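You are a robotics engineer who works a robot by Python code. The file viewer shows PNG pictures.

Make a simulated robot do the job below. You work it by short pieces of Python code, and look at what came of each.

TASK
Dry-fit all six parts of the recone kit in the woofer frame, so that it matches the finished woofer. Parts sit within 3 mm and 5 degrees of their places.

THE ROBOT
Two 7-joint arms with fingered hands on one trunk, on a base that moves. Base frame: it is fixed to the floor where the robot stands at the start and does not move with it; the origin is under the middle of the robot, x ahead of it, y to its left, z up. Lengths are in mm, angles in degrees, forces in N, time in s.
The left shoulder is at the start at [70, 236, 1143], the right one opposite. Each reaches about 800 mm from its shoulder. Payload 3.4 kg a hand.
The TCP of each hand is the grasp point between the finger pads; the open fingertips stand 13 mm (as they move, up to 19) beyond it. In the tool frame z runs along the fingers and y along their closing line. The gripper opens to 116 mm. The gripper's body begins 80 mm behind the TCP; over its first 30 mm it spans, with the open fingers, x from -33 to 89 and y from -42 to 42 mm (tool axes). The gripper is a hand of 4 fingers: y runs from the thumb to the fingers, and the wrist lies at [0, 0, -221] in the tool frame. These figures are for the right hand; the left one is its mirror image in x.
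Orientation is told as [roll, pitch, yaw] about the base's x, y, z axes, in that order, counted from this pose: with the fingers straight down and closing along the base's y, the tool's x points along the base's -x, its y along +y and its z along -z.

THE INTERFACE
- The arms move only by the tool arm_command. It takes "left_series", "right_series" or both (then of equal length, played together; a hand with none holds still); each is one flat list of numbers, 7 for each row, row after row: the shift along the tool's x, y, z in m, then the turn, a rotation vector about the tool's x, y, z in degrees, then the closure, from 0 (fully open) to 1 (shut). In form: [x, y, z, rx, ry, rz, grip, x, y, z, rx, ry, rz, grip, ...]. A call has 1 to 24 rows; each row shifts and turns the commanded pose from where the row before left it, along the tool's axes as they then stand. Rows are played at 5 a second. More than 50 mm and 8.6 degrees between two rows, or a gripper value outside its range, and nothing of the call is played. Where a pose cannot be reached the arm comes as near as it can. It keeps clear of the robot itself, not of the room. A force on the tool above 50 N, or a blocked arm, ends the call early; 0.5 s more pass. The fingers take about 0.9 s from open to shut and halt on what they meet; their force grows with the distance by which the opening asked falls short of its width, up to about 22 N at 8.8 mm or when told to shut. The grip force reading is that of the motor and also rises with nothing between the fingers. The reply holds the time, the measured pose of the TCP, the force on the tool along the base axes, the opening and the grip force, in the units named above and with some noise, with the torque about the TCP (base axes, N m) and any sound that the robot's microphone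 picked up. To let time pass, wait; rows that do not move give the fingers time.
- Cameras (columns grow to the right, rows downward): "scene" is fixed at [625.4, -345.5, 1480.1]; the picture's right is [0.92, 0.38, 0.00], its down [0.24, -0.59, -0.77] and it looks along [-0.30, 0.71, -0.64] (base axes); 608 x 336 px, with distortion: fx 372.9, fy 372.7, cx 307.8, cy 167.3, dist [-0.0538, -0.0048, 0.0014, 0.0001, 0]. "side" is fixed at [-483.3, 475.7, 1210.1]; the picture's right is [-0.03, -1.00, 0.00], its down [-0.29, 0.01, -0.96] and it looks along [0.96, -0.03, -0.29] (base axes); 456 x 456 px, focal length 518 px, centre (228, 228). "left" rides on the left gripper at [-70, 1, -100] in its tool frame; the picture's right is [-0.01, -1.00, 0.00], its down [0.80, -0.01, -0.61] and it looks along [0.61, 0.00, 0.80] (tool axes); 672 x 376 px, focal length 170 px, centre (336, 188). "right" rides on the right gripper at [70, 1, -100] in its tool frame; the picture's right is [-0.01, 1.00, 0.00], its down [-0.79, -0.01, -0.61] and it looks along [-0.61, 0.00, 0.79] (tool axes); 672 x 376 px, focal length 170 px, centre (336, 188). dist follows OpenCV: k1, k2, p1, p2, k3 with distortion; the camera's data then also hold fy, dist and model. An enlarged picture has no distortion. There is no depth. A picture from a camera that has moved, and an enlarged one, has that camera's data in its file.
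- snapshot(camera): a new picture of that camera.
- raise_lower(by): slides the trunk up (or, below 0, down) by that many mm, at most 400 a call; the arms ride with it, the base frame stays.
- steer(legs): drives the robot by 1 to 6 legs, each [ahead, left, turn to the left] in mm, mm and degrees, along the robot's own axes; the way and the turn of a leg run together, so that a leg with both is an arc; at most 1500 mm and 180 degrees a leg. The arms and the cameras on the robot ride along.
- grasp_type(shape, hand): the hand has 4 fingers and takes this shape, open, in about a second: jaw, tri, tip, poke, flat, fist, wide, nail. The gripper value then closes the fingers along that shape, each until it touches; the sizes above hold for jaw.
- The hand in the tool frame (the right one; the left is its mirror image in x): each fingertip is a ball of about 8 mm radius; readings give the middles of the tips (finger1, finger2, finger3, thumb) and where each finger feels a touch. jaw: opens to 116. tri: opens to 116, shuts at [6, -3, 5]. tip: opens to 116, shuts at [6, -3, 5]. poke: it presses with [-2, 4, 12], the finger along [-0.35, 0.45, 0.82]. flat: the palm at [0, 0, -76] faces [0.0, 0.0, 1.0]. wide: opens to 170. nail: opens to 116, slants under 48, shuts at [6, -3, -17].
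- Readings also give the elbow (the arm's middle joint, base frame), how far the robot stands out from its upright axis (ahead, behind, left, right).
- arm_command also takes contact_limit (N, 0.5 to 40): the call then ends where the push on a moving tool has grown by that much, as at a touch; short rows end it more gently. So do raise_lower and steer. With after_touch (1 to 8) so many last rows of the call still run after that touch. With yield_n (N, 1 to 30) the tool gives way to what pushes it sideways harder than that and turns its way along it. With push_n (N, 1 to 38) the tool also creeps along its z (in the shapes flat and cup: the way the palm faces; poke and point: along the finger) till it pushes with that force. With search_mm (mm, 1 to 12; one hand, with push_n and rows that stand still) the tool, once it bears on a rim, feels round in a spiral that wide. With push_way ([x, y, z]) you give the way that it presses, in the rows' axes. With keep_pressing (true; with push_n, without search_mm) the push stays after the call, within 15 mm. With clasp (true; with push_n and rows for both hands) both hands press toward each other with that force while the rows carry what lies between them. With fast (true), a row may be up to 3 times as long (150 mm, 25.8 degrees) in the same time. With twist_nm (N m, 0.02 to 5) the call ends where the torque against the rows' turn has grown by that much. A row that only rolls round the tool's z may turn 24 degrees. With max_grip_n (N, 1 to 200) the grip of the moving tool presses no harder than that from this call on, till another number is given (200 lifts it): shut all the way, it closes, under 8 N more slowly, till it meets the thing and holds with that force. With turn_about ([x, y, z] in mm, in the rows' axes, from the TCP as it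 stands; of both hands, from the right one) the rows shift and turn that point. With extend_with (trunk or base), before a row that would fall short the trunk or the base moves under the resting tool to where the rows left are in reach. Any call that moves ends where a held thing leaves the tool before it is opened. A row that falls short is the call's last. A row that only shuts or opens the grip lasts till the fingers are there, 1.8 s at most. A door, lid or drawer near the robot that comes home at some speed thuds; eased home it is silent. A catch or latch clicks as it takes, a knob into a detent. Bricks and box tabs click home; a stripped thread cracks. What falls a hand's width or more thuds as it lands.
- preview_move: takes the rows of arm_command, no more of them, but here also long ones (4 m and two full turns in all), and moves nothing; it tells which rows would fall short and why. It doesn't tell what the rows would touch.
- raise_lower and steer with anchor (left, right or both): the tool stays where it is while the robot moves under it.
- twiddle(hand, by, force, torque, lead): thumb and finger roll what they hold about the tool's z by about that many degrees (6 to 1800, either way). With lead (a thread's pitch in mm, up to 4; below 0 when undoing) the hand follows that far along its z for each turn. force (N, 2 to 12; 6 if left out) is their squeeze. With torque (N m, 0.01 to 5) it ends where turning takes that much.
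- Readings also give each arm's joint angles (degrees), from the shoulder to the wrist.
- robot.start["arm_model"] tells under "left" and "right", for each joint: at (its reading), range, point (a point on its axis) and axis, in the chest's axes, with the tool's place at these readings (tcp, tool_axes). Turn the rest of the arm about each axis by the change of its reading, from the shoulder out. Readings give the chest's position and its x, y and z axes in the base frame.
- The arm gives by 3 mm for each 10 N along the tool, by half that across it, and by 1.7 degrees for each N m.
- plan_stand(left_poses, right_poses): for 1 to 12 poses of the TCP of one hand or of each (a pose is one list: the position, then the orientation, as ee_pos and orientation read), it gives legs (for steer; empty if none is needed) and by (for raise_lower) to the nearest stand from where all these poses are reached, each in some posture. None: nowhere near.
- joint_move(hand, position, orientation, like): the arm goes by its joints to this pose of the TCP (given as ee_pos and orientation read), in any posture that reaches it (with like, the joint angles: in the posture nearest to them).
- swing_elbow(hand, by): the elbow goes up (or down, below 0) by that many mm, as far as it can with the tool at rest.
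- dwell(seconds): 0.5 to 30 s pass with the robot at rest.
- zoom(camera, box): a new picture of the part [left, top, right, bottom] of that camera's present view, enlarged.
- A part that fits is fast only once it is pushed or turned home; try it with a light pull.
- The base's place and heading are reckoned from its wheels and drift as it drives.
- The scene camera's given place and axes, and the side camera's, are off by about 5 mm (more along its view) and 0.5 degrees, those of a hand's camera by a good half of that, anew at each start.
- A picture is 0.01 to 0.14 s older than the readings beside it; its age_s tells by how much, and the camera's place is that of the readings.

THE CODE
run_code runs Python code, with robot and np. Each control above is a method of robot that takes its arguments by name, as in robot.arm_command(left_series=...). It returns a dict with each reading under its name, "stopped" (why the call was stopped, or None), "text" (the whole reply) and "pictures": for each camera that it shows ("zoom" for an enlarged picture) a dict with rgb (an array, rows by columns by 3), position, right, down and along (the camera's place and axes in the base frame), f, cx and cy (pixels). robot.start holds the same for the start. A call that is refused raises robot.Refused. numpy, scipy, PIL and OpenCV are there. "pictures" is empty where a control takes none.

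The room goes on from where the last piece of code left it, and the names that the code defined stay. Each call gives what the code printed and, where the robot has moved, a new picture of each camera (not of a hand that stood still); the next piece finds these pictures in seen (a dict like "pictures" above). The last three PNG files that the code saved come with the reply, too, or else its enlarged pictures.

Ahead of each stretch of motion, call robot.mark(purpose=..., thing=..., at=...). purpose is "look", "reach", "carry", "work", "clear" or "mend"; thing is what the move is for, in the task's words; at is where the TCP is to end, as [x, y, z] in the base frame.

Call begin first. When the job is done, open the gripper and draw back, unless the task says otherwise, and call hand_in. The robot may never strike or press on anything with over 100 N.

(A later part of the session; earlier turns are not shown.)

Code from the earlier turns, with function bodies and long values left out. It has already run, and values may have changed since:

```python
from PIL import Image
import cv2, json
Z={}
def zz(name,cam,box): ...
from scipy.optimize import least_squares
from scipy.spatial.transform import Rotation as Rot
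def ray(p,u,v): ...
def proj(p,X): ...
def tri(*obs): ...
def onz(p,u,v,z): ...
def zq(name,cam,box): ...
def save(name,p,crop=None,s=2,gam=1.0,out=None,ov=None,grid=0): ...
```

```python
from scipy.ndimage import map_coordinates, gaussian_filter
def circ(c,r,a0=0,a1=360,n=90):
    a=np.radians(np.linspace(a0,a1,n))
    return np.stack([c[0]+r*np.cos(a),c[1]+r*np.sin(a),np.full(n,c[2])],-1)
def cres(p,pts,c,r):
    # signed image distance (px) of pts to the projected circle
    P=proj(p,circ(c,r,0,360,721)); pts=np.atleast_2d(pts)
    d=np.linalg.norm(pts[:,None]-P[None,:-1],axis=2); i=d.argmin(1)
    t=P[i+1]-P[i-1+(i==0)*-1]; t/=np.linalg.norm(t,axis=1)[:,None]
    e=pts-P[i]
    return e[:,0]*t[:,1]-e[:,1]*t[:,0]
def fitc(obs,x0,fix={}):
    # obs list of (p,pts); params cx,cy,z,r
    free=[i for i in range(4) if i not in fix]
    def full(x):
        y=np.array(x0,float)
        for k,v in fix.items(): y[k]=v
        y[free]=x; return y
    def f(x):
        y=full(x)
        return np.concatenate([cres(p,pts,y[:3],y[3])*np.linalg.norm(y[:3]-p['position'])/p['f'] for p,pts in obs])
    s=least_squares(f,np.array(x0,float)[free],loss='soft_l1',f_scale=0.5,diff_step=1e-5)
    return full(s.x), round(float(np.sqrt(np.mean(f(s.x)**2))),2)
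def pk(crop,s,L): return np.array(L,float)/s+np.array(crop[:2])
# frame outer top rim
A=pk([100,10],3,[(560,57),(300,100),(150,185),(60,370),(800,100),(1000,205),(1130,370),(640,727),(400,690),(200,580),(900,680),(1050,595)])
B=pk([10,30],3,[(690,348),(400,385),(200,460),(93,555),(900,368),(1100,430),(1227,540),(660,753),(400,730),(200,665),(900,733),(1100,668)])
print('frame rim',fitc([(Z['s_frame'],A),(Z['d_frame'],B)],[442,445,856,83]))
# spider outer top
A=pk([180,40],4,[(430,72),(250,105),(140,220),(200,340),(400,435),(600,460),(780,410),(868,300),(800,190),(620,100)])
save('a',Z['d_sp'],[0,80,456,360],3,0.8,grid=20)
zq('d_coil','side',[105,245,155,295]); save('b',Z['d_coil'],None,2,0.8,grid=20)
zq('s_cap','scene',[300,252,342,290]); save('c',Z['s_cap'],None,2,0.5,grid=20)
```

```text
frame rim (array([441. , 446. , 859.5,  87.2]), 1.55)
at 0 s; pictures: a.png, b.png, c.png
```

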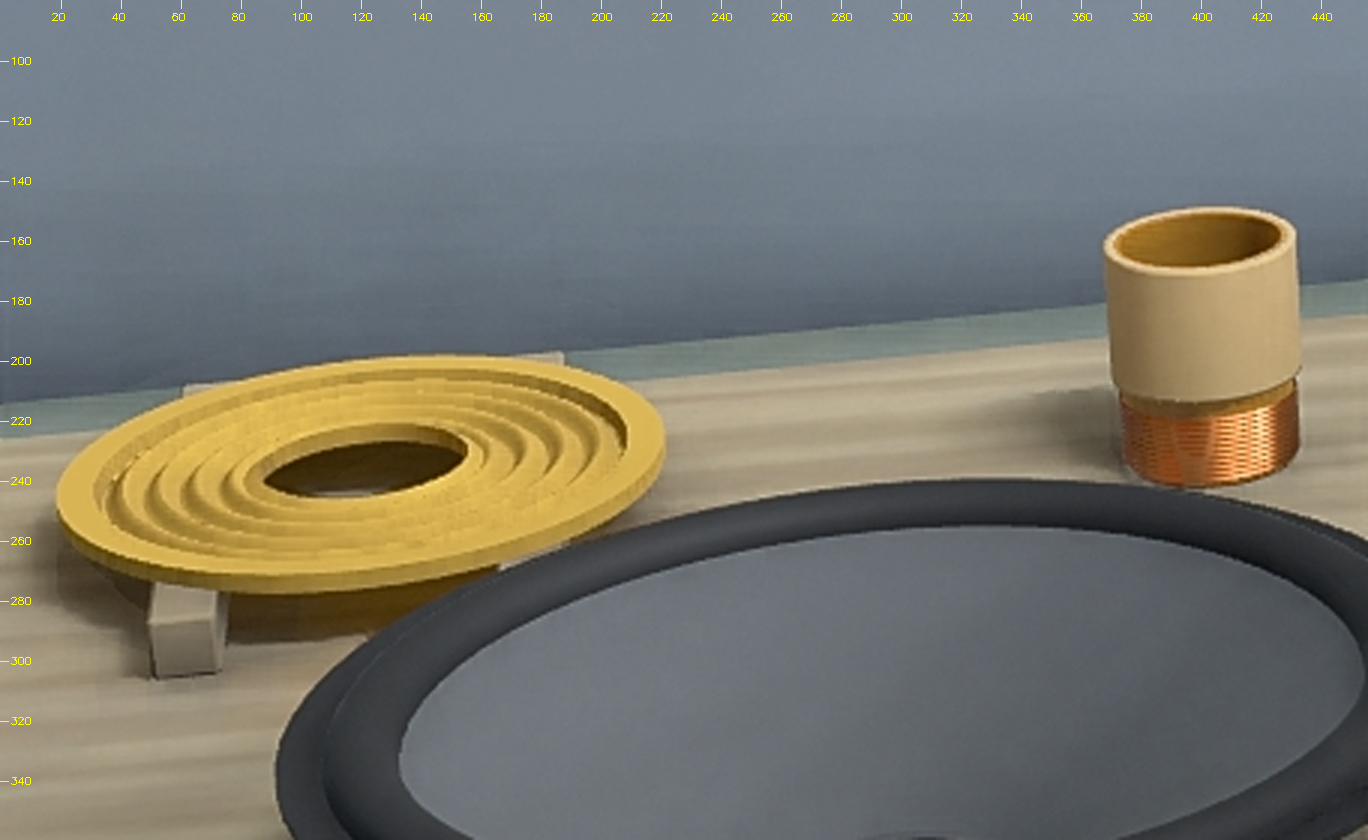

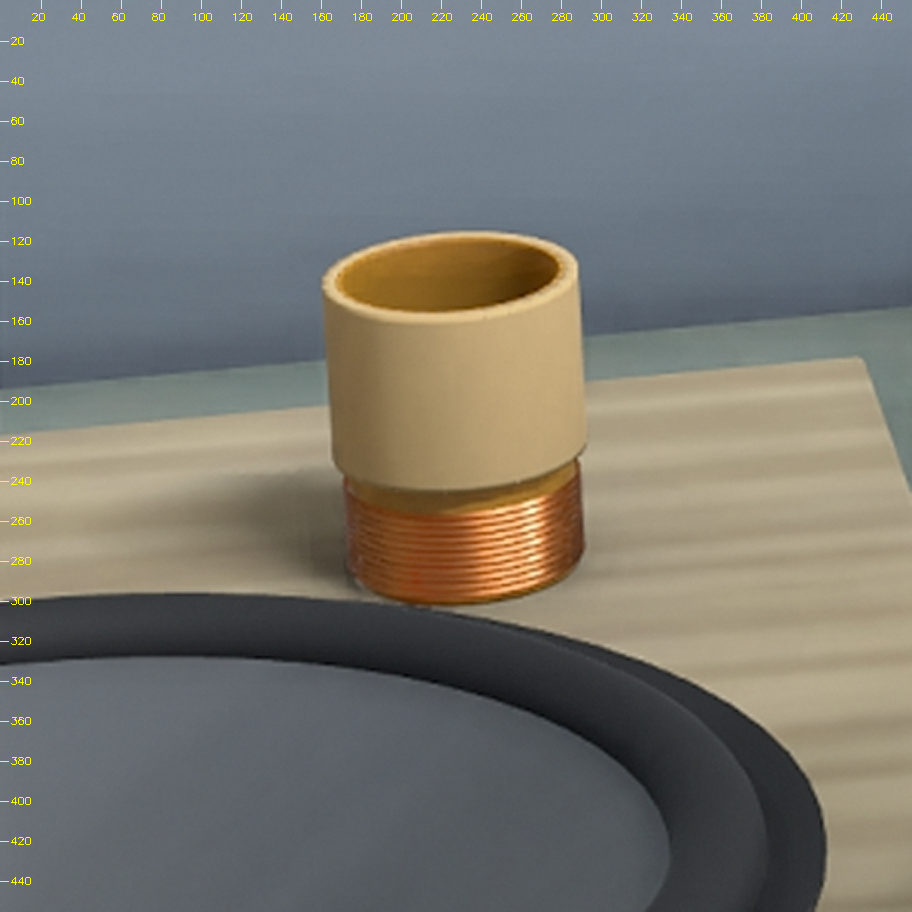

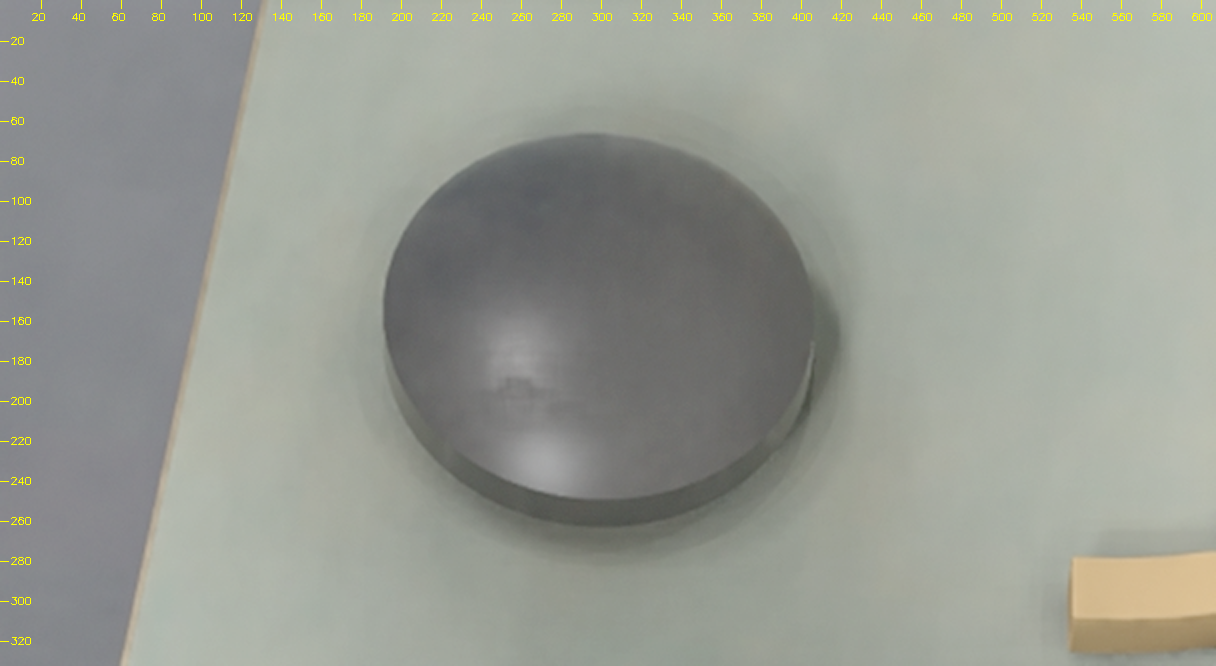

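```python
def corr(p,d):
    # d: 3 shift (mm, camera axes), 3 turn (deg, camera axes)
    q=dict(p); M=np.stack([p['right'],p['down'],p['along']],1)
    u,_,vt=np.linalg.svd(M); M=u@vt
    q['position']=p['position']+M@d[:3]
    M2=M@Rot.from_rotvec(np.radians(d[3:])).as_matrix()
    q['right'],q['down'],q['along']=M2.T
    return q
def snap(p,pts,c,r,w=2.5):
    # move hand-picked pts to the strongest edge along the circle's normal
    im=gaussian_filter(p['rgb'].astype(float),(0.7,0.7,0))
    P=proj(p,circ(c,r,0,360,721)); out=[]
    for q in pts:
        i=np.linalg.norm(P[:-1]-q,axis=1).argmin(); t=P[i+1]-P[i-1 if i else -2]; t/=np.linalg.norm(t); n=np.array([t[1],-t[0]])
        s=np.arange(-w-1,w+1.01,0.1); g=0
        prof=np.zeros((len(s),3))
        for k in(-2,-1,0,1,2):
            xy=q[None]+s[:,None]*n+k*t-0.5
            prof+=np.stack([map_coordinates(im[...,ch],[xy[:,1],xy[:,0]],order=3 if 0 else 1,mode='nearest') for ch in range(3)],1)
        g=np.linalg.norm(prof[10:]-prof[:-10],axis=1); sm=(s[10:]+s[:-10])/2
        out.append(q+n*sm[g.argmax()])
    return np.array(out)
OB=[] # (object, circle, picture, camera, pts)
def add(o,c,pic,cam,crop,s,L): OB.append((o,c,pic,cam,pk(crop,s,L)))
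add('frame','rim','s_frame','scene',[100,10],3,[(560,57),(300,100),(150,185),(60,370),(800,100),(1000,205),(1130,370),(640,727),(400,690),(200,580),(900,680),(1050,595)])
add('frame','rim','d_frame','side',[10,30],3,[(690,348),(400,385),(200,460),(93,555),(900,368),(1100,430),(1227,540),(660,753),(400,730),(200,665),(900,733),(1100,668)])
add('frame','rimlow','s_frame','scene',[100,10],3,[(640,769),(400,733),(200,632),(900,733),(1050,635)])
add('frame','rimlow','d_frame','side',[10,30],3,[(660,810),(400,790),(200,722),(900,793),(1100,733)])
add('frame','gap','s_frame','scene',[100,10],3,[(570,549),(520,560),(485,600),(510,640),(580,660),(635,645),(657,608),(625,564)])
add('frame','gap','d_frame','side',[10,30],3,[(570,835),(590,813),(585,855)])
add('frame','pole','s_frame','scene',[100,10],3,[(570,562),(525,575),(506,602),(540,640),(580,646),(620,632),(637,605),(612,572)])
add('frame','plate','s_frame','scene',[100,10],3,[(560,470),(440,490),(370,555),(358,605),(700,503),(770,570),(787,620),(760,675)])
add('frame','splip','s_frame','scene',[100,10],3,[(560,362),(420,382),(320,440),(277,530),(700,385),(820,460),(880,575)])
add('frame','splip','d_frame','side',[10,30],3,[(680,638),(540,651),(420,688),(820,652),(930,695)])
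add('frame','magbot','s_frame','scene',[100,10],3,[(590,907),(450,885),(340,805),(720,880),(800,810)])
add('frame','magbot','d_frame','side',[10,30],3,[(660,1110),(520,1095),(410,1040),(800,1092),(910,1042)])
add('spider','out','s_back','scene',[180,40],4,[(430,72),(250,105),(140,220),(200,335),(400,437),(600,461),(780,412),(868,300),(800,190),(620,100)])
add('spider','out','d_sp','side',[0,80],3,[(440,354),(250,378),(100,440),(56,490),(120,552),(280,575),(480,550),(620,495),(665,430),(600,378)])
add('spider','low','s_back','scene',[180,40],4,[(200,355),(400,457),(600,483),(780,432)])
add('spider','low','d_sp','side',[0,80],3,[(120,570),(280,593),(450,574),(620,517)])
add('spider','hole','s_back','scene',[180,40],4,[(480,194),(400,215),(378,250),(420,305),(520,329),(600,316),(630,275),(580,215)])
add('spider','hole','d_sp','side',[0,80],3,[(390,423),(300,440),(248,472),(330,498),(420,485),(468,447)])
add('coil','top','s_back','scene',[180,40],4,[(580,609),(505,630),(471,678),(520,738),(630,762),(710,742),(736,700),(690,635)])
add('coil','top','d_coil','side',[0,0],2,[(470,231),(380,244),(323,283),(360,315),(430,322),(530,306),(578,268),(545,240)])
add('coil','collar','s_back','scene',[180,40],4,[(460,868),(520,900),(600,913),(670,900)])
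add('coil','collar','d_coil','side',[0,0],2,[(350,476),(430,490),(520,479),(570,460)])
add('coil','bot','d_coil','side',[0,0],2,[(370,592),(450,604),(530,592),(572,568)])
add('cone','out','s_cone','scene',[0,0],2,[(208,300),(230,230),(300,170),(950,215),(1010,290),(1029,355),(1000,432),(900,510),(300,455),(240,390),(640,553)])
add('cone','out','d_cone','side',[0,80],3,[(58,465),(90,400),(160,325),(1200,232),(1290,300),(1315,360),(1270,450),(1150,533),(130,565),(500,660),(850,628)])
add('cone','in','s_cone','scene',[0,0],2,[(580,146),(400,178),(305,255),(289,305),(350,402),(500,473),(670,494),(850,460),(946,355),(900,245),(760,170)])
add('cone','in','d_cone','side',[0,80],3,[(800,208),(550,240),(300,330),(188,460),(300,550),(560,586),(850,556),(1100,470),(1193,355),(1100,258)])
add('cone','hole','s_cone','scene',[0,0],2,[(595,389),(540,403),(523,428),(555,467),(610,479),(665,466),(683,437),(655,402)])
add('cone','hole','d_cone','side',[0,80],3,[(740,534),(650,550),(600,578),(820,550)])
add('cone','ring','d_cone','side',[0,80],3,[(400,720),(520,768),(660,780),(850,752),(1000,685)])
add('cap','top','s_cap','scene',[0,0],2,[(386,330),(420,415),(500,475),(600,499),(720,474),(790,410),(812,345)])
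add('cap','bot','s_cap','scene',[0,0],2,[(400,410),(440,465),(510,508),(605,527),(710,505),(780,452)])
add('fin','gout','s_fin','scene',[100,20],3,[(480,58),(300,92),(150,170),(76,290),(130,440),(300,590),(560,692),(720,714),(950,680),(1090,560),(1132,450),(1060,290),(850,135),(650,78)])
add('fin','gout','d_frame','side',[10,30],3,[(560,40),(300,66),(120,130),(56,185),(130,252),(300,300),(520,319),(750,298),(920,240),(980,170),(850,86)])
add('fin','gin','s_fin','scene',[100,20],3,[(480,88),(300,126),(170,205),(128,310),(190,440),(350,578),(560,660),(720,675),(930,640),(1040,550),(1075,450),(1010,300),(820,160),(650,108)])
add('fin','gin','d_frame','side',[10,30],3,[(560,53),(300,82),(150,145),(104,190),(180,245),(320,285),(520,301),(750,280),(890,222),(928,165),(830,99)])
add('fin','ginlow','s_fin','scene',[100,20],3,[(480,122),(300,158),(190,215),(1000,335),(820,195),(650,141)])
add('fin','ginlow','d_frame','side',[10,30],3,[(560,79),(300,107),(170,160),(830,124)])
add('fin','in','s_fin','scene',[100,20],3,[(490,167),(320,200),(210,290),(187,360),(260,505),(450,618),(690,659),(900,610),(991,470),(930,330),(750,215)])
add('fin','in','d_frame','side',[10,30],3,[(540,113),(330,135),(200,180),(166,220),(740,132),(850,182),(872,215)])
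add('fin','captop','s_fin','scene',[100,20],3,[(397,460),(440,525),(520,568),(600,581),(690,565),(735,510)])
add('fin','capbot','s_fin','scene',[100,20],3,[(410,520),(450,565),(520,600),(600,613),(690,592)])
add('fin','rimlow','s_fin','scene',[100,20],3,[(90,510),(250,660),(500,765),(740,795),(950,762),(1090,660)])
add('fin','magbot','s_fin','scene',[100,20],3,[(270,770),(400,865),(560,902),(700,870)])
C0={'frame':(441,446),'spider':(544,777),'coil':(574,652),'cone':(402,670),'cap':(467,113),'fin':(621,464)}
G0={('frame','rim'):(859,87),('frame','rimlow'):(850,87),('frame','gap'):(810,15),('frame','pole'):(810,11),('frame','plate'):(810,36),('frame','splip'):(822,50),('frame','magbot'):(780,45),
('spider','out'):(802,45),('spider','low'):(799,45),('spider','hole'):(802,16),('coil','top'):(825,15),('coil','collar'):(803,15),('coil','bot'):(787,15),
('cone','out'):(820,80),('cone','in'):(820,66),('cone','hole'):(796,16),('cone','ring'):(787,45),('cap','top'):(786,26),('cap','bot'):(780,26),
('fin','gout'):(863,83),('fin','gin'):(863,75),('fin','ginlow'):(856,75),('fin','in'):(856,66),('fin','captop'):(845,26),('fin','capbot'):(840,26),('fin','rimlow'):(850,87),('fin','magbot'):(780,45)}
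CAM={'scene':np.zeros(6),'side':np.zeros(6),'right':np.zeros(6),'left':np.zeros(6)}
SIG={'scene':[4,4,7,.4,.4,.4],'side':[4,4,7,.4,.4,.4],'right':[2,2,3,.3,.3,.3],'left':[2,2,3,.3,.3,.3]}
def bundle(OB,C0,G0,CAM,ties=[],extra=None,pri=[],show=True):
    ck=list(CAM);ok=list(C0);gk=list(G0)
    x0=np.concatenate([np.concatenate([CAM[k] for k in ck]),np.ravel([C0[k] for k in ok]),np.ravel([G0[k] for k in gk])]).astype(float)
    def un(x):
        n=6*len(ck);m=n+2*len(ok)
        return dict(zip(ck,x[:n].reshape(-1,6))),dict(zip(ok,x[n:m].reshape(-1,2))),dict(zip(gk,x[m:].reshape(-1,2)))
    def one(cam,C,G,ob):
        o,c,pic,cm,pts=ob; p=corr(Z[pic],cam[cm]); z,r=G[o,c]; cc=np.array([*C[o],z])
        # conic distance
        M=np.stack([p['right'],p['down'],p['along']]); K=np.array([[p['f'],0,p['cx']],[0,p['f'],p['cy']],[0,0,1]])
        H=K@np.stack([M[:,0],M[:,1],M@(cc-p['position'])],1); Hi=np.linalg.inv(H)
        h=np.c_[pts,np.ones(len(pts))]@Hi.T; w=h[:,:2]/h[:,2:]; rr=np.linalg.norm(w,axis=1); n=w/rr[:,None]
        J=(Hi[None,:2,:2]-w[:,:,None]*Hi[None,2:3,:2])/h[:,2,None,None]
        g=np.linalg.norm(np.einsum('ni,nij->nj',n,J),axis=1)
        return (rr-r)/g*np.linalg.norm(cc-p['position'])/p['f']
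    def f(x):
        cam,C,G=un(x); R=[one(cam,C,G,ob)/0.35 for ob in OB]
        R+=[cam[k]/SIG[k] for k in ck]
        R.append(np.array([(G[a][i]-G[b][i]-d)/s for a,b,i,d,s in ties]))
        R.append(np.array([(G[a][i]-v)/s for a,i,v,s in pri]))
        R.append(np.ravel([(G[k]-np.array(G0[k]))/30 for k in gk]))
        if extra: R.append(extra(cam,C,G))
        return np.concatenate(R)
    s=least_squares(f,x0,loss='soft_l1',f_scale=2,x_scale='jac')
    cam,C,G=un(s.x)
    if show:
        for k in ck: print(k,np.round(cam[k],2).tolist())
        for k in ok: print(k,C[k])
        for k in gk: print(k,G[k],[(ob[2],round(float(np.sqrt(np.mean(one(cam,C,G,ob)**2))),2)) for ob in OB if (ob[0],ob[1])==k])
    return cam,C,G
TIES=[(('frame','gap'),('frame','plate'),0,0,.1),(('frame','rim'),('frame','rimlow'),1,0,.1),(('spider','out'),('spider','low'),1,0,.1),(('cap','top'),('cap','bot'),1,0,.1),
(('cap','bot'),('frame','magbot'),0,0,.3),(('fin','magbot'),('frame','magbot'),0,0,.3),(('fin','rimlow'),('frame','rimlow'),0,0,.3),(('fin','rimlow'),('frame','rimlow'),1,0,.2),
(('fin','gout'),('fin','gin'),0,0,.1),(('fin','gin'),('fin','ginlow'),1,0,.1),(('fin','in'),('cone','in'),1,0,.2),(('fin','captop'),('cap','top'),1,0,.3),(('fin','capbot'),('cap','top'),1,0,.3),(('coil','top'),('coil','collar'),1,0,.1),(('coil','bot'),('cone','ring'),0,0,.3)]
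def ex(cam,C,G):
    o,d=ray(corr(Z['d_gask'],cam['side']),373,258)
    c=np.array([*C['cap'],793]); e=c-o; e=e-d*(e@d)
    return np.array([e[1]/0.7])
cam,C,G=bundle(OB,C0,G0,CAM,TIES,ex)
```

```text
scene [-0.97, -1.23, 30.0, -0.11, 0.34, 0.11]
side [3.51, 3.63, 18.19, 0.36, -0.08, 0.13]
right [0.0, -0.0, -0.0, 0.0, -0.0, -0.0]
left [0.0, -0.0, 0.0, -0.0, 0.0, 0.0]
frame [444.1 442.1]
spider [545.6 768.6]
coil [574.3 645.3]
cone [405.8 661.8]
cap [465.5 120.5]
fin [616.7 461.4]
('frame', 'rim') [861.5  84.6] [('s_frame', 0.64), ('d_frame', 1.05)]
('frame', 'rimlow') [852.5  84.6] [('s_frame', 0.49), ('d_frame', 0.27)]
('frame', 'gap') [813.4  14. ] [('s_frame', 0.18), ('d_frame', 0.37)]
('frame', 'pole') [813.5  10.6] [('s_frame', 0.27)]
('frame', 'plate') [813.4  34.7] [('s_frame', 0.44)]
('frame', 'splip') [825.7  48.5] [('s_frame', 0.26), ('d_frame', 0.4)]
('frame', 'magbot') [787.7  43.5] [('s_frame', 0.86), ('d_frame', 0.47)]
('spider', 'out') [804.5  44.3] [('s_back', 0.39), ('d_sp', 0.27)]
('spider', 'low') [801.6  44.3] [('s_back', 0.51), ('d_sp', 0.36)]
('spider', 'hole') [804.6  15.5] [('s_back', 0.27), ('d_sp', 0.55)]
('coil', 'top') [827.6  14.9] [('s_back', 0.46), ('d_coil', 0.28)]
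('coil', 'collar') [806.7  14.9] [('s_back', 0.38), ('d_coil', 0.36)]
('coil', 'bot') [791.6  12.3] [('d_coil', 0.29)]
('cone', 'out') [824.   77.5] [('s_cone', 0.49), ('d_cone', 0.46)]
('cone', 'in') [825.   61.6] [('s_cone', 0.47), ('d_cone', 1.03)]
('cone', 'hole') [797.6  15.4] [('s_cone', 0.15), ('d_cone', 0.24)]
('cone', 'ring') [791.5  42.9] [('d_cone', 0.17)]
('cap', 'top') [793.8  26.1] [('s_cap', 0.17)]
('cap', 'bot') [787.8  26.1] [('s_cap', 0.2)]
('fin', 'gout') [865.8  80.6] [('s_fin', 0.9), ('d_frame', 0.84)]
('fin', 'gin') [865.8  72.1] [('s_fin', 0.67), ('d_frame', 0.98)]
('fin', 'ginlow') [859.5  72. ] [('s_fin', 0.6), ('d_frame', 1.25)]
('fin', 'in') [858.   61.7] [('s_fin', 0.54), ('d_frame', 0.41)]
('fin', 'captop') [842.8  26.2] [('s_fin', 0.46)]
('fin', 'capbot') [836.6  26.1] [('s_fin', 0.22)]
('fin', 'rimlow') [852.5  84.6] [('s_fin', 0.44)]
('fin', 'magbot') [787.9  41.8] [('s_fin', 0.37)]
at 0 s; pictures: none, as the robot has not moved
```

```python
def cdist(p,cc,r,pts):
    M=np.stack([p['right'],p['down'],p['along']]); K=np.array([[p['f'],0,p['cx']],[0,p['f'],p['cy']],[0,0,1]])
    H=K@np.stack([M[:,0],M[:,1],M@(cc-p['position'])],1); Hi=np.linalg.inv(H)
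    h=np.c_[pts,np.ones(len(pts))]@Hi.T; w=h[:,:2]/h[:,2:]; rr=np.linalg.norm(w,axis=1); n=w/rr[:,None]
    J=(Hi[None,:2,:2]-w[:,:,None]*Hi[None,2:3,:2])/h[:,2,None,None]
    g=np.linalg.norm(np.einsum('ni,nij->nj',n,J),axis=1)
    return (rr-r)/g
def rob(e,k=1.5): return np.sign(e)*np.sqrt(2*k*k*(np.sqrt(1+(e/k)**2)-1))
def bundle(OB,C0,G0,CAM,ties=[],extra=None,pri=[],show=True,sig=0.8):
    ck=list(CAM);ok=list(C0);gk=list(G0)
    x0=np.concatenate([np.concatenate([CAM[k] for k in ck]),np.ravel([C0[k] for k in ok]),np.ravel([G0[k] for k in gk])]).astype(float)
    def un(x):
        n=6*len(ck);m=n+2*len(ok)
        return dict(zip(ck,x[:n].reshape(-1,6))),dict(zip(ok,x[n:m].reshape(-1,2))),dict(zip(gk,x[m:].reshape(-1,2)))
    def pics(cam):
        return {k:corr(Z[k],cam[c]) for k,c in {(ob[2],ob[3]) for ob in OB}}
    def one(P,C,G,ob):
        o,c,pic,cm,pts=ob; z,r=G[o,c]
        return cdist(P[pic],np.array([*C[o],z]),r,pts)
    def f(x):
        cam,C,G=un(x); P=pics(cam); R=[rob(one(P,C,G,ob)/sig) for ob in OB]
        R+=[cam[k]/SIG[k] for k in ck]
        R.append(np.array([(G[a][i]-G[b][i]-d)/s for a,b,i,d,s in ties]))
        R.append(np.array([(G[a][i]-v)/s for a,i,v,s in pri]))
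        R.append(np.ravel([(G[k]-np.array(G0[k]))/30 for k in gk]))
        if extra: R.append(extra(cam,C,G))
        return np.concatenate(R)
    s=least_squares(f,x0,x_scale='jac',max_nfev=25)
    cam,C,G=un(s.x); P=pics(cam)
    if show:
        for k in ck: print(k,np.round(cam[k],2).tolist())
        for k in ok: print(k,C[k])
        for k in gk: print(k,G[k],[(ob[2],round(float(np.sqrt(np.mean(one(P,C,G,ob)**2))),1)) for ob in OB if (ob[0],ob[1])==k])
    return cam,C,G
OB2=[]
for o,c,pic,cm,pts in OB:
    z,r=G[o,c]; OB2.append((o,c,pic,cm,snap(corr(Z[pic],cam[cm]),pts,[*C[o],z],r,2.0)))
cam,C,G=bundle(OB2,C0,G0,CAM,TIES,ex)
def ovl(name,pic,cm,objs,crop=None,s=3,gam=.6,OBS=None):
    p=corr(Z[pic],cam[cm]); ov=[]
    for (o,c),(z,r) in G.items():
        if o in objs: ov.append((proj(p,circ([*C[o],z],r,n=120))-0.5,(0,255,0)))
    for ob in (OBS or OB2):
        if ob[2]==pic: ov.append((ob[4]-0.5,(255,0,0)))
    save(name,Z[pic],crop,s,gam,ov=ov)
ovl('a','s_frame','scene',['frame'],[100,10,500,330]); ovl('b','d_frame','side',['frame','fin'],[10,30,440,420]); ovl('c','s_fin','scene',['fin'],[100,20,510,330])
```

```text
scene [1.79, 1.37, 2.43, -0.19, 0.51, 0.15]
side [0.5, 1.84, -3.83, 0.21, -0.2, 0.14]
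right [-0.0, 0.0, 0.0, 0.0, 0.0, 0.0]
left [-0.0, -0.0, -0.0, -0.0, -0.0, -0.0]
frame [453.  447.3]
spider [558.6 785.3]
coil [588.1 657.7]
cone [413.9 674.3]
cap [473.6 116.1]
fin [630.9 467.4]
('frame', 'rim') [856.  88.] [('s_frame', 1.2), ('d_frame', 2.0)]
('frame', 'rimlow') [846.8  88. ] [('s_frame', 0.1), ('d_frame', 0.3)]
('frame', 'gap') [806.4  14.5] [('s_frame', 0.8), ('d_frame', 0.6)]
('frame', 'pole') [805.9  11.4] [('s_frame', 0.8)]
('frame', 'plate') [806.5  35.8] [('s_frame', 0.9)]
('frame', 'splip') [818.9  50.2] [('s_frame', 1.0), ('d_frame', 1.0)]
('frame', 'magbot') [778.7  43.6] [('s_frame', 3.0), ('d_frame', 2.1)]
('spider', 'out') [796.4  45.7] [('s_back', 0.2), ('d_sp', 0.4)]
('spider', 'low') [793.5  45.7] [('s_back', 2.5), ('d_sp', 0.4)]
('spider', 'hole') [796.5  15.7] [('s_back', 0.7), ('d_sp', 1.5)]
('coil', 'top') [820.5  15. ] [('s_back', 1.6), ('d_coil', 0.8)]
('coil', 'collar') [798.7  15. ] [('s_back', 0.1), ('d_coil', 0.2)]
('coil', 'bot') [783.5  13.5] [('d_coil', 1.6)]
('cone', 'out') [817.   80.6] [('s_cone', 0.7), ('d_cone', 0.9)]
('cone', 'in') [818.   63.5] [('s_cone', 1.4), ('d_cone', 2.2)]
('cone', 'hole') [789.4  16. ] [('s_cone', 1.0), ('d_cone', 0.2)]
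('cone', 'ring') [783.4  44.4] [('d_cone', 1.0)]
('cap', 'top') [785.   27.2] [('s_cap', 0.4)]
('cap', 'bot') [778.8  27.2] [('s_cap', 0.4)]
('fin', 'gout') [860.1  83.7] [('s_fin', 0.7), ('d_frame', 2.4)]
('fin', 'gin') [860.1  75.1] [('s_fin', 0.7), ('d_frame', 2.8)]
('fin', 'ginlow') [853.5  75.1] [('s_fin', 1.2), ('d_frame', 2.1)]
('fin', 'in') [851.8  63.8] [('s_fin', 0.9), ('d_frame', 0.5)]
('fin', 'captop') [837.3  27.6] [('s_fin', 0.8)]
('fin', 'capbot') [829.6  27.2] [('s_fin', 1.0)]
('fin', 'rimlow') [846.8  87.9] [('s_fin', 0.6)]
('fin', 'magbot') [778.7  42.4] [('s_fin', 0.2)]
at 0 s; pictures: a.png, b.png, c.png
```

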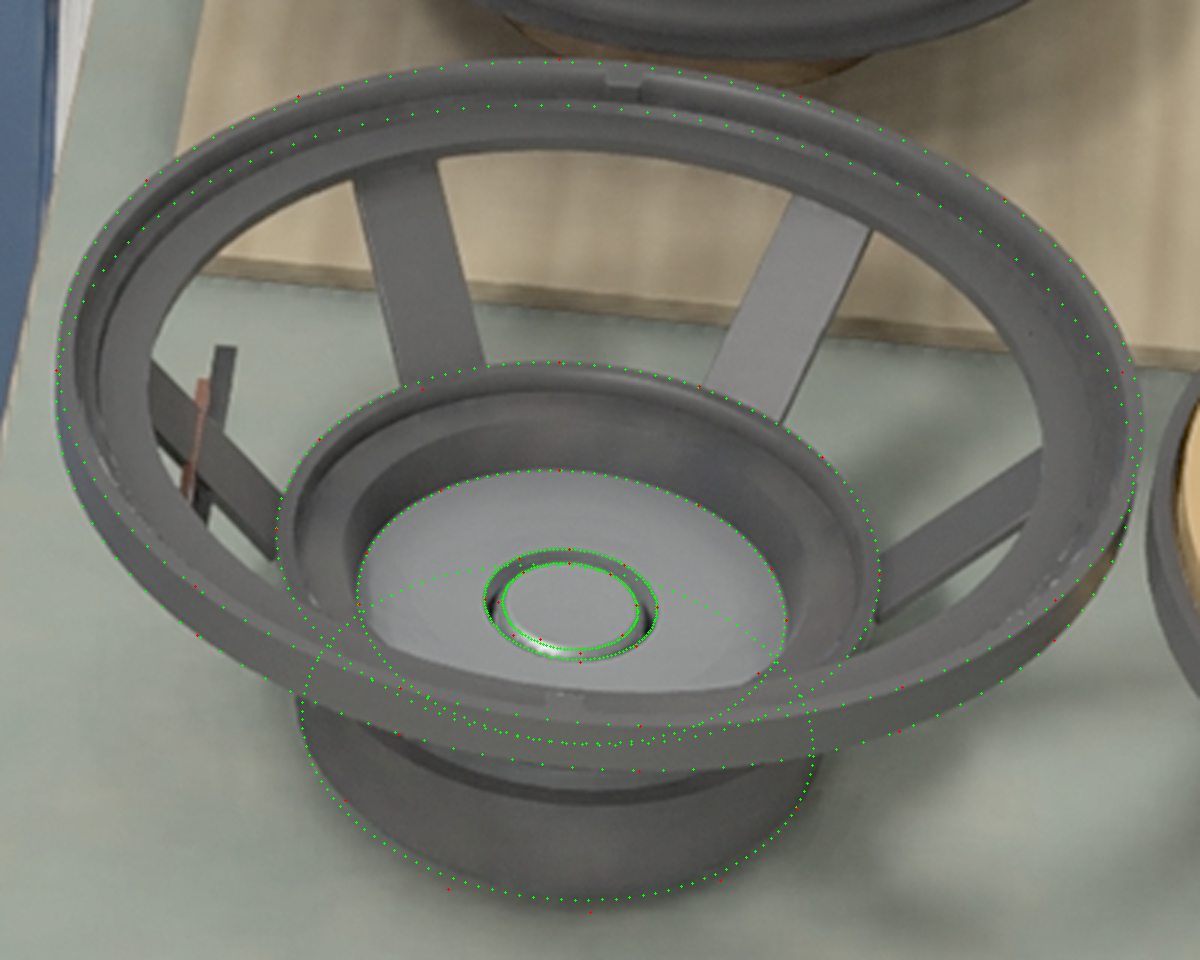

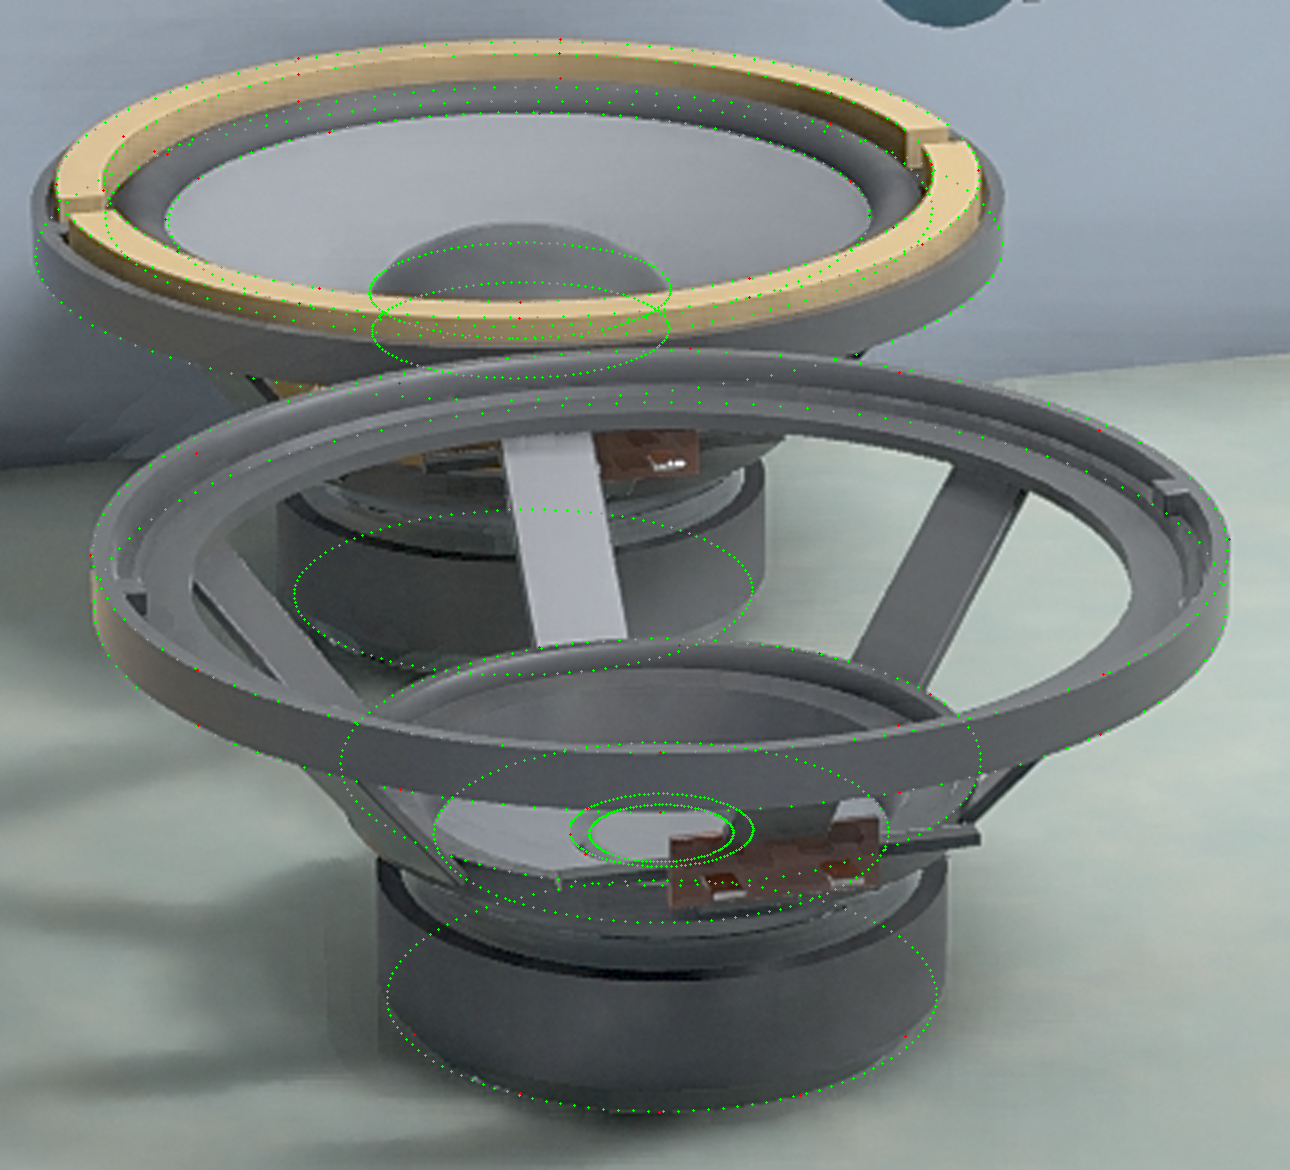

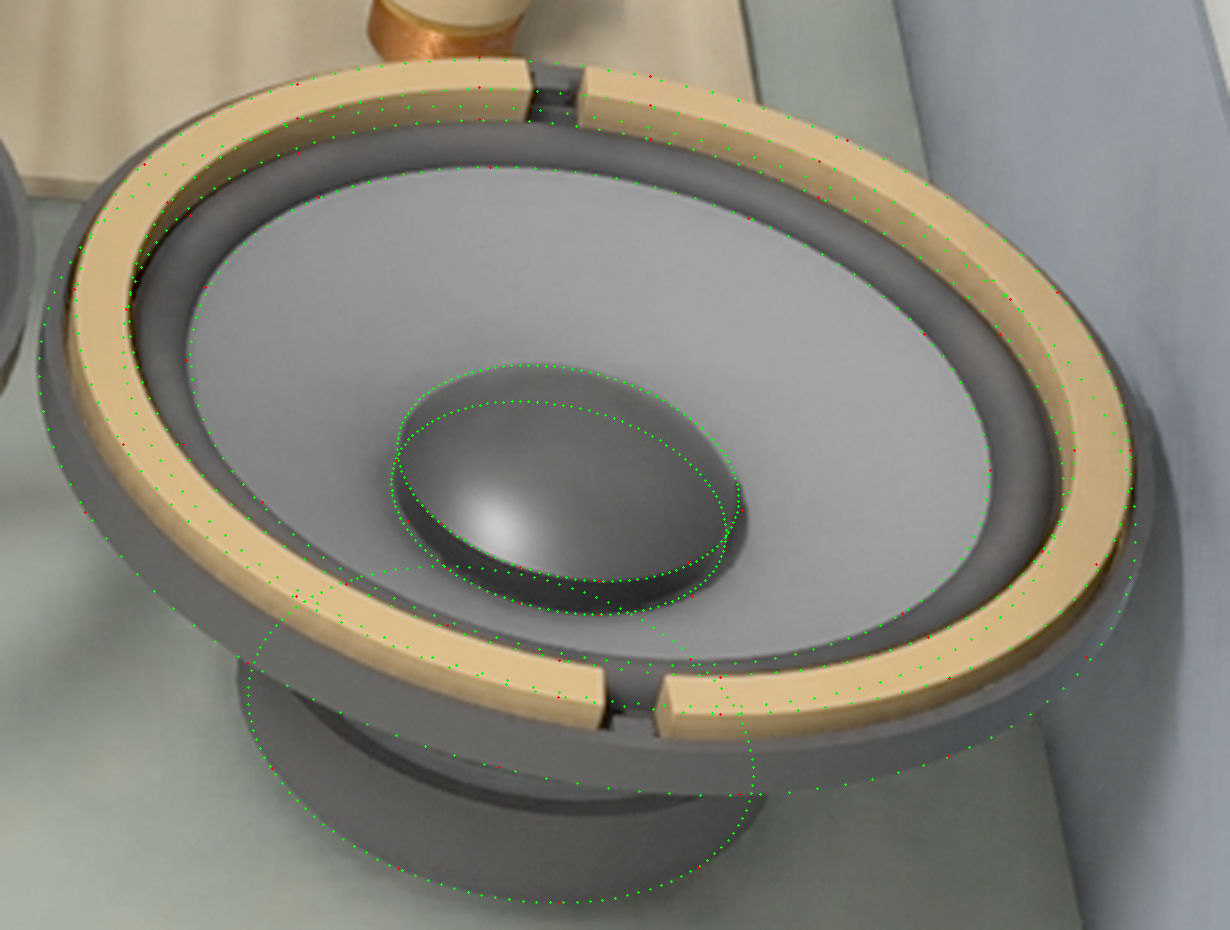

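```python
S0=robot.start['pictures']
sc=corr(S0['scene'],cam['scene']); sd=corr(S0['side'],cam['side'])
for n,(u,v) in dict(front_near=(293,297),front_far=(333,106),back_far=(436,114),back_near=(465,262)).items(): print(n,onz(sc,u,v,779))
for n,(u,v) in dict(front_far=(5,360),front_near=(436,305),back_far=(24,273),back_near=(352,244)).items(): print(n,onz(sd,u,v,779))
print('poster bl',tri((sc,374,321),(sd,398,268)))
print('poster top', ray(sc,498,246), ray(sd,378,172))
print('handle?',tri((sc,311,22),(S0['left'],5,100)))
lf=S0['left']
print('door floor',onz(lf,272,40,0),onz(lf,316,170,0))
rt=S0['right']
print('base',onz(rt,275,50,250),onz(rt,375,45,250),onz(rt,325,59,250))
print('wall/floor scene',onz(sc,170,218,0),onz(sc,300,232,0))
AM=robot.start['arm_model']
def fk(h,q,full=False):
    m=AM[h]; R=np.eye(3); t=np.zeros(3); pts=[]
    for i in range(7):
        a=np.array(m['axis'][i]);a=a/np.linalg.norm(a); p=np.array(m['point'][i])
        pts.append(R@p+t)
        Ri=Rot.from_rotvec(a*np.radians(q[i]-m['at'][i])).as_matrix()
        t=t+R@(p-Ri@p); R=R@Ri
    P=R@np.array(m['tcp'])+t; Rt=R@np.array(m['tool_axes']).T
    return (P,Rt,np.array(pts)) if full else (P,Rt)
for h in('left','right'):
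    P,Rt,pts=fk(h,robot.start[h+'_joint angles'],True); print(P+robot.start['chest position'],np.linalg.norm(pts[3]-pts[1]),np.linalg.norm(pts[5]-pts[3]))
save('a',S0['scene'],None,2,.8,grid=20); save('b',S0['side'],None,2,.8,grid=20); save('c',S0['left'],None,2,.8,grid=20)
```

```text
front_near [442.9  35.9 779. ]
front_far [266.7 801.8 779. ]
back_far [627.1 892.2 779. ]
back_near [770.5 261.5 779. ]
front_far [248.4 805.2 779. ]
front_near [422.2  43.2 779. ]
back_far [626.8 904.8 779. ]
back_near [803.6 107.2 779. ]
poster bl (array([613.8,  48.6, 781.2]), [2.6, 2.6])
poster top (array([ 626.7, -343.9, 1477.5]), array([ 0.2,  0.7, -0.7])) (array([-487.5,  475.3, 1209.4]), array([ 0.9, -0.3, -0.2]))
handle? (array([ 138.6,  817.3, 1030.1]), [44.8, 44.8])
door floor [220.5 831.2   0. ] [-565.   652.8    0. ]
base [ 184.  -211.1  250. ] [173.  189.3 250. ] [215.  -11.3 250. ]
wall/floor scene [-561.   637.3    0. ] [122.  813.4   0. ]
[  74.7  496.8 1070. ] 275.07615258845533 304.80626913675957
[ 282.1   33.2 1032.9] 274.99501752949794 304.8345334220141
at 0 s; pictures: a.png, b.png, c.png
```

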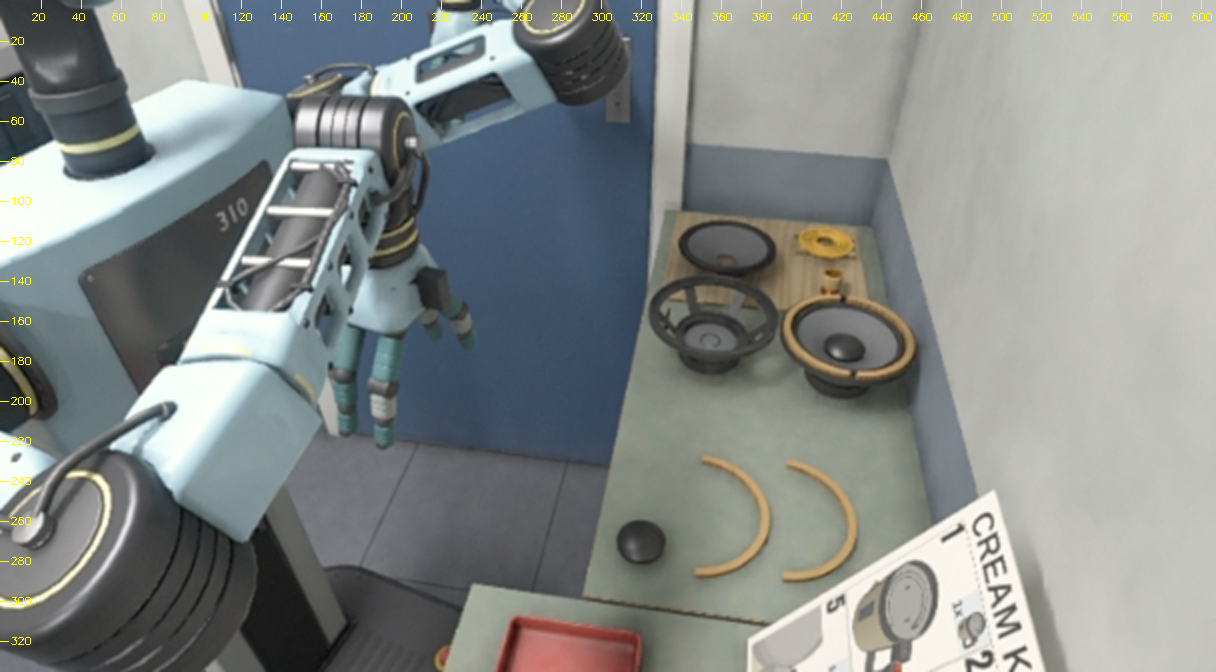

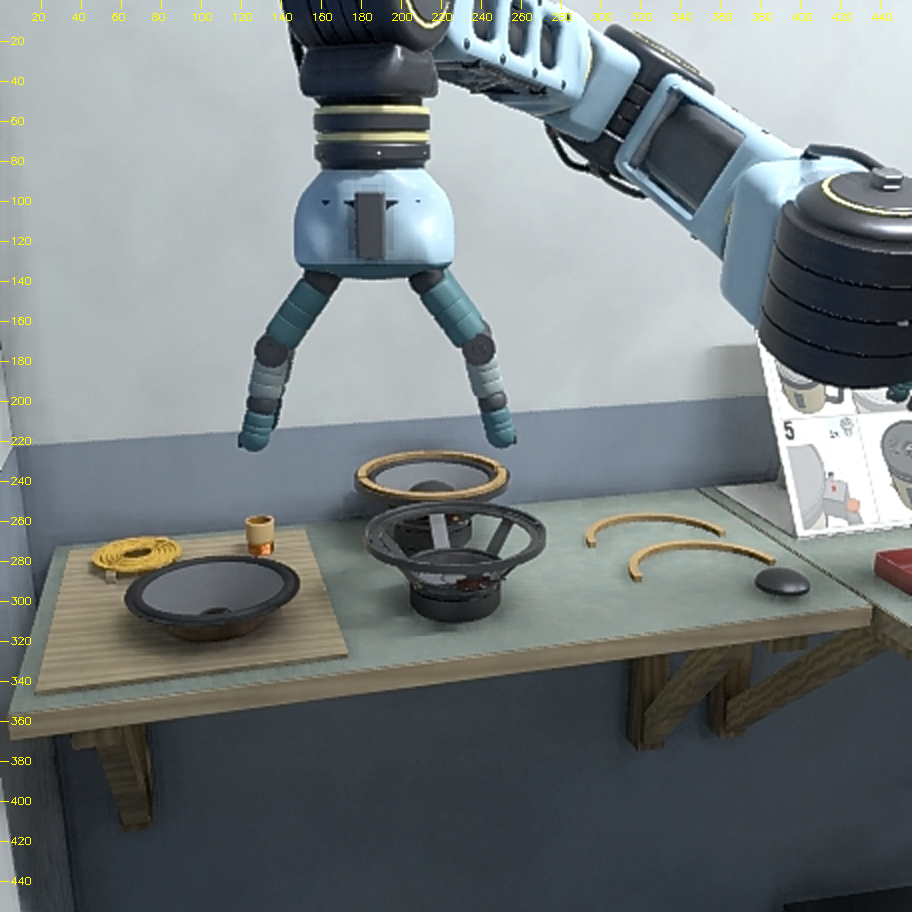

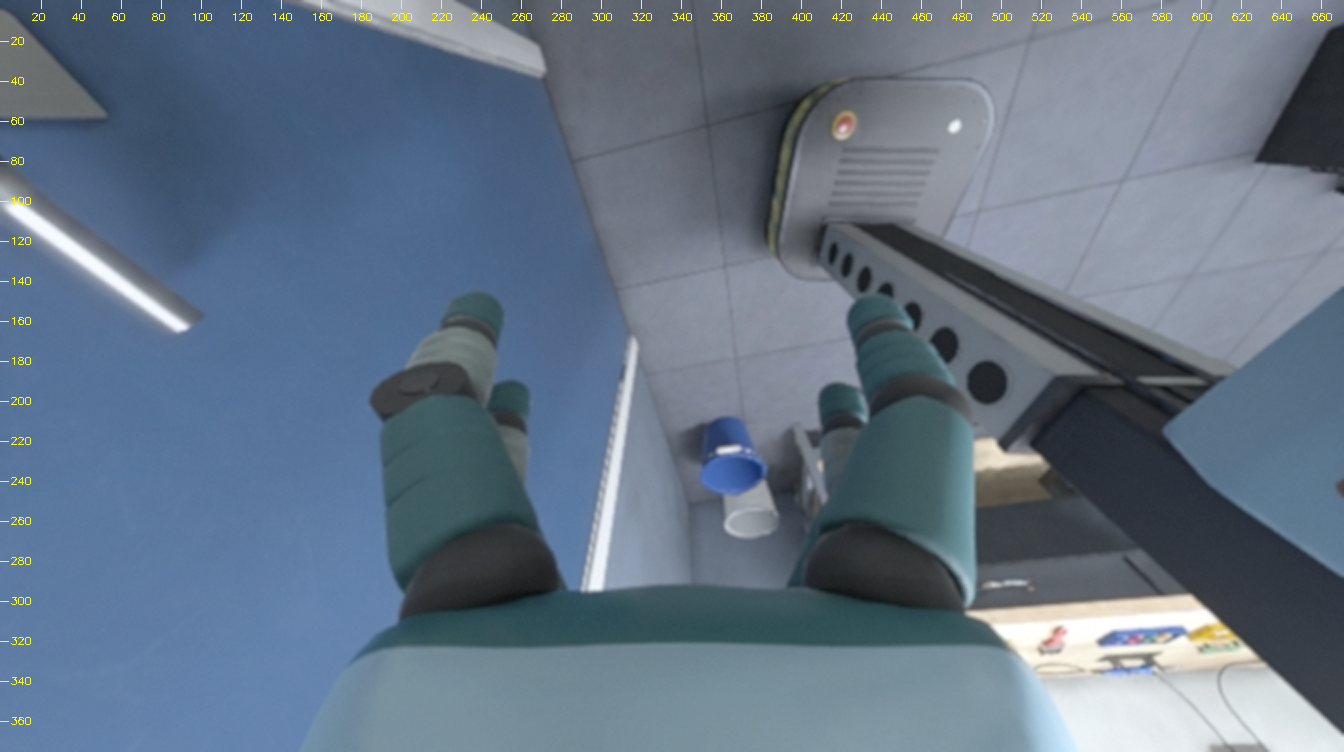

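```python
def Rof(o): return Rot.from_euler('xyz',o,degrees=True).as_matrix()@np.diag([-1.,1,-1])
def Oof(R): return Rot.from_matrix(R@np.diag([-1.,1,-1])).as_euler('xyz',degrees=True)
def tips(r,h):
    return np.array(r[h+'_ee_pos'])+np.array(r[h+'_fingertips'])@Rof(r[h+'_orientation']).T
zq('d_lh1','side',[105,160,175,230]); zq('d_lh2','side',[210,160,280,230]); zq('s_rh','scene',[150,145,260,230])
def sph(p,X,r=8):
    c=proj(p,X)[0]; d=np.array(X)-p['position']; d/=np.linalg.norm(d)
    a=np.cross(d,[0,0.01,1]);a/=np.linalg.norm(a);b=np.cross(d,a)
    t=np.radians(np.arange(0,360,8))
    return proj(p,np.array(X)+r*(np.cos(t)[:,None]*a+np.sin(t)[:,None]*b))-0.5
for nm,pic,cm,h in(('a','d_lh1','side','left'),('b','d_lh2','side','left'),('c','s_rh','scene','right')):
    T=tips(robot.start,h)
    save(nm,Z[pic],None,2,.7,grid=20,ov=[(sph(Z[pic],X),(255,0,0)) for X in T]+[(sph(corr(Z[pic],cam[cm]),X),(0,255,0)) for X in T])
```

```text
at 0 s; pictures: a.png, b.png, c.png
```

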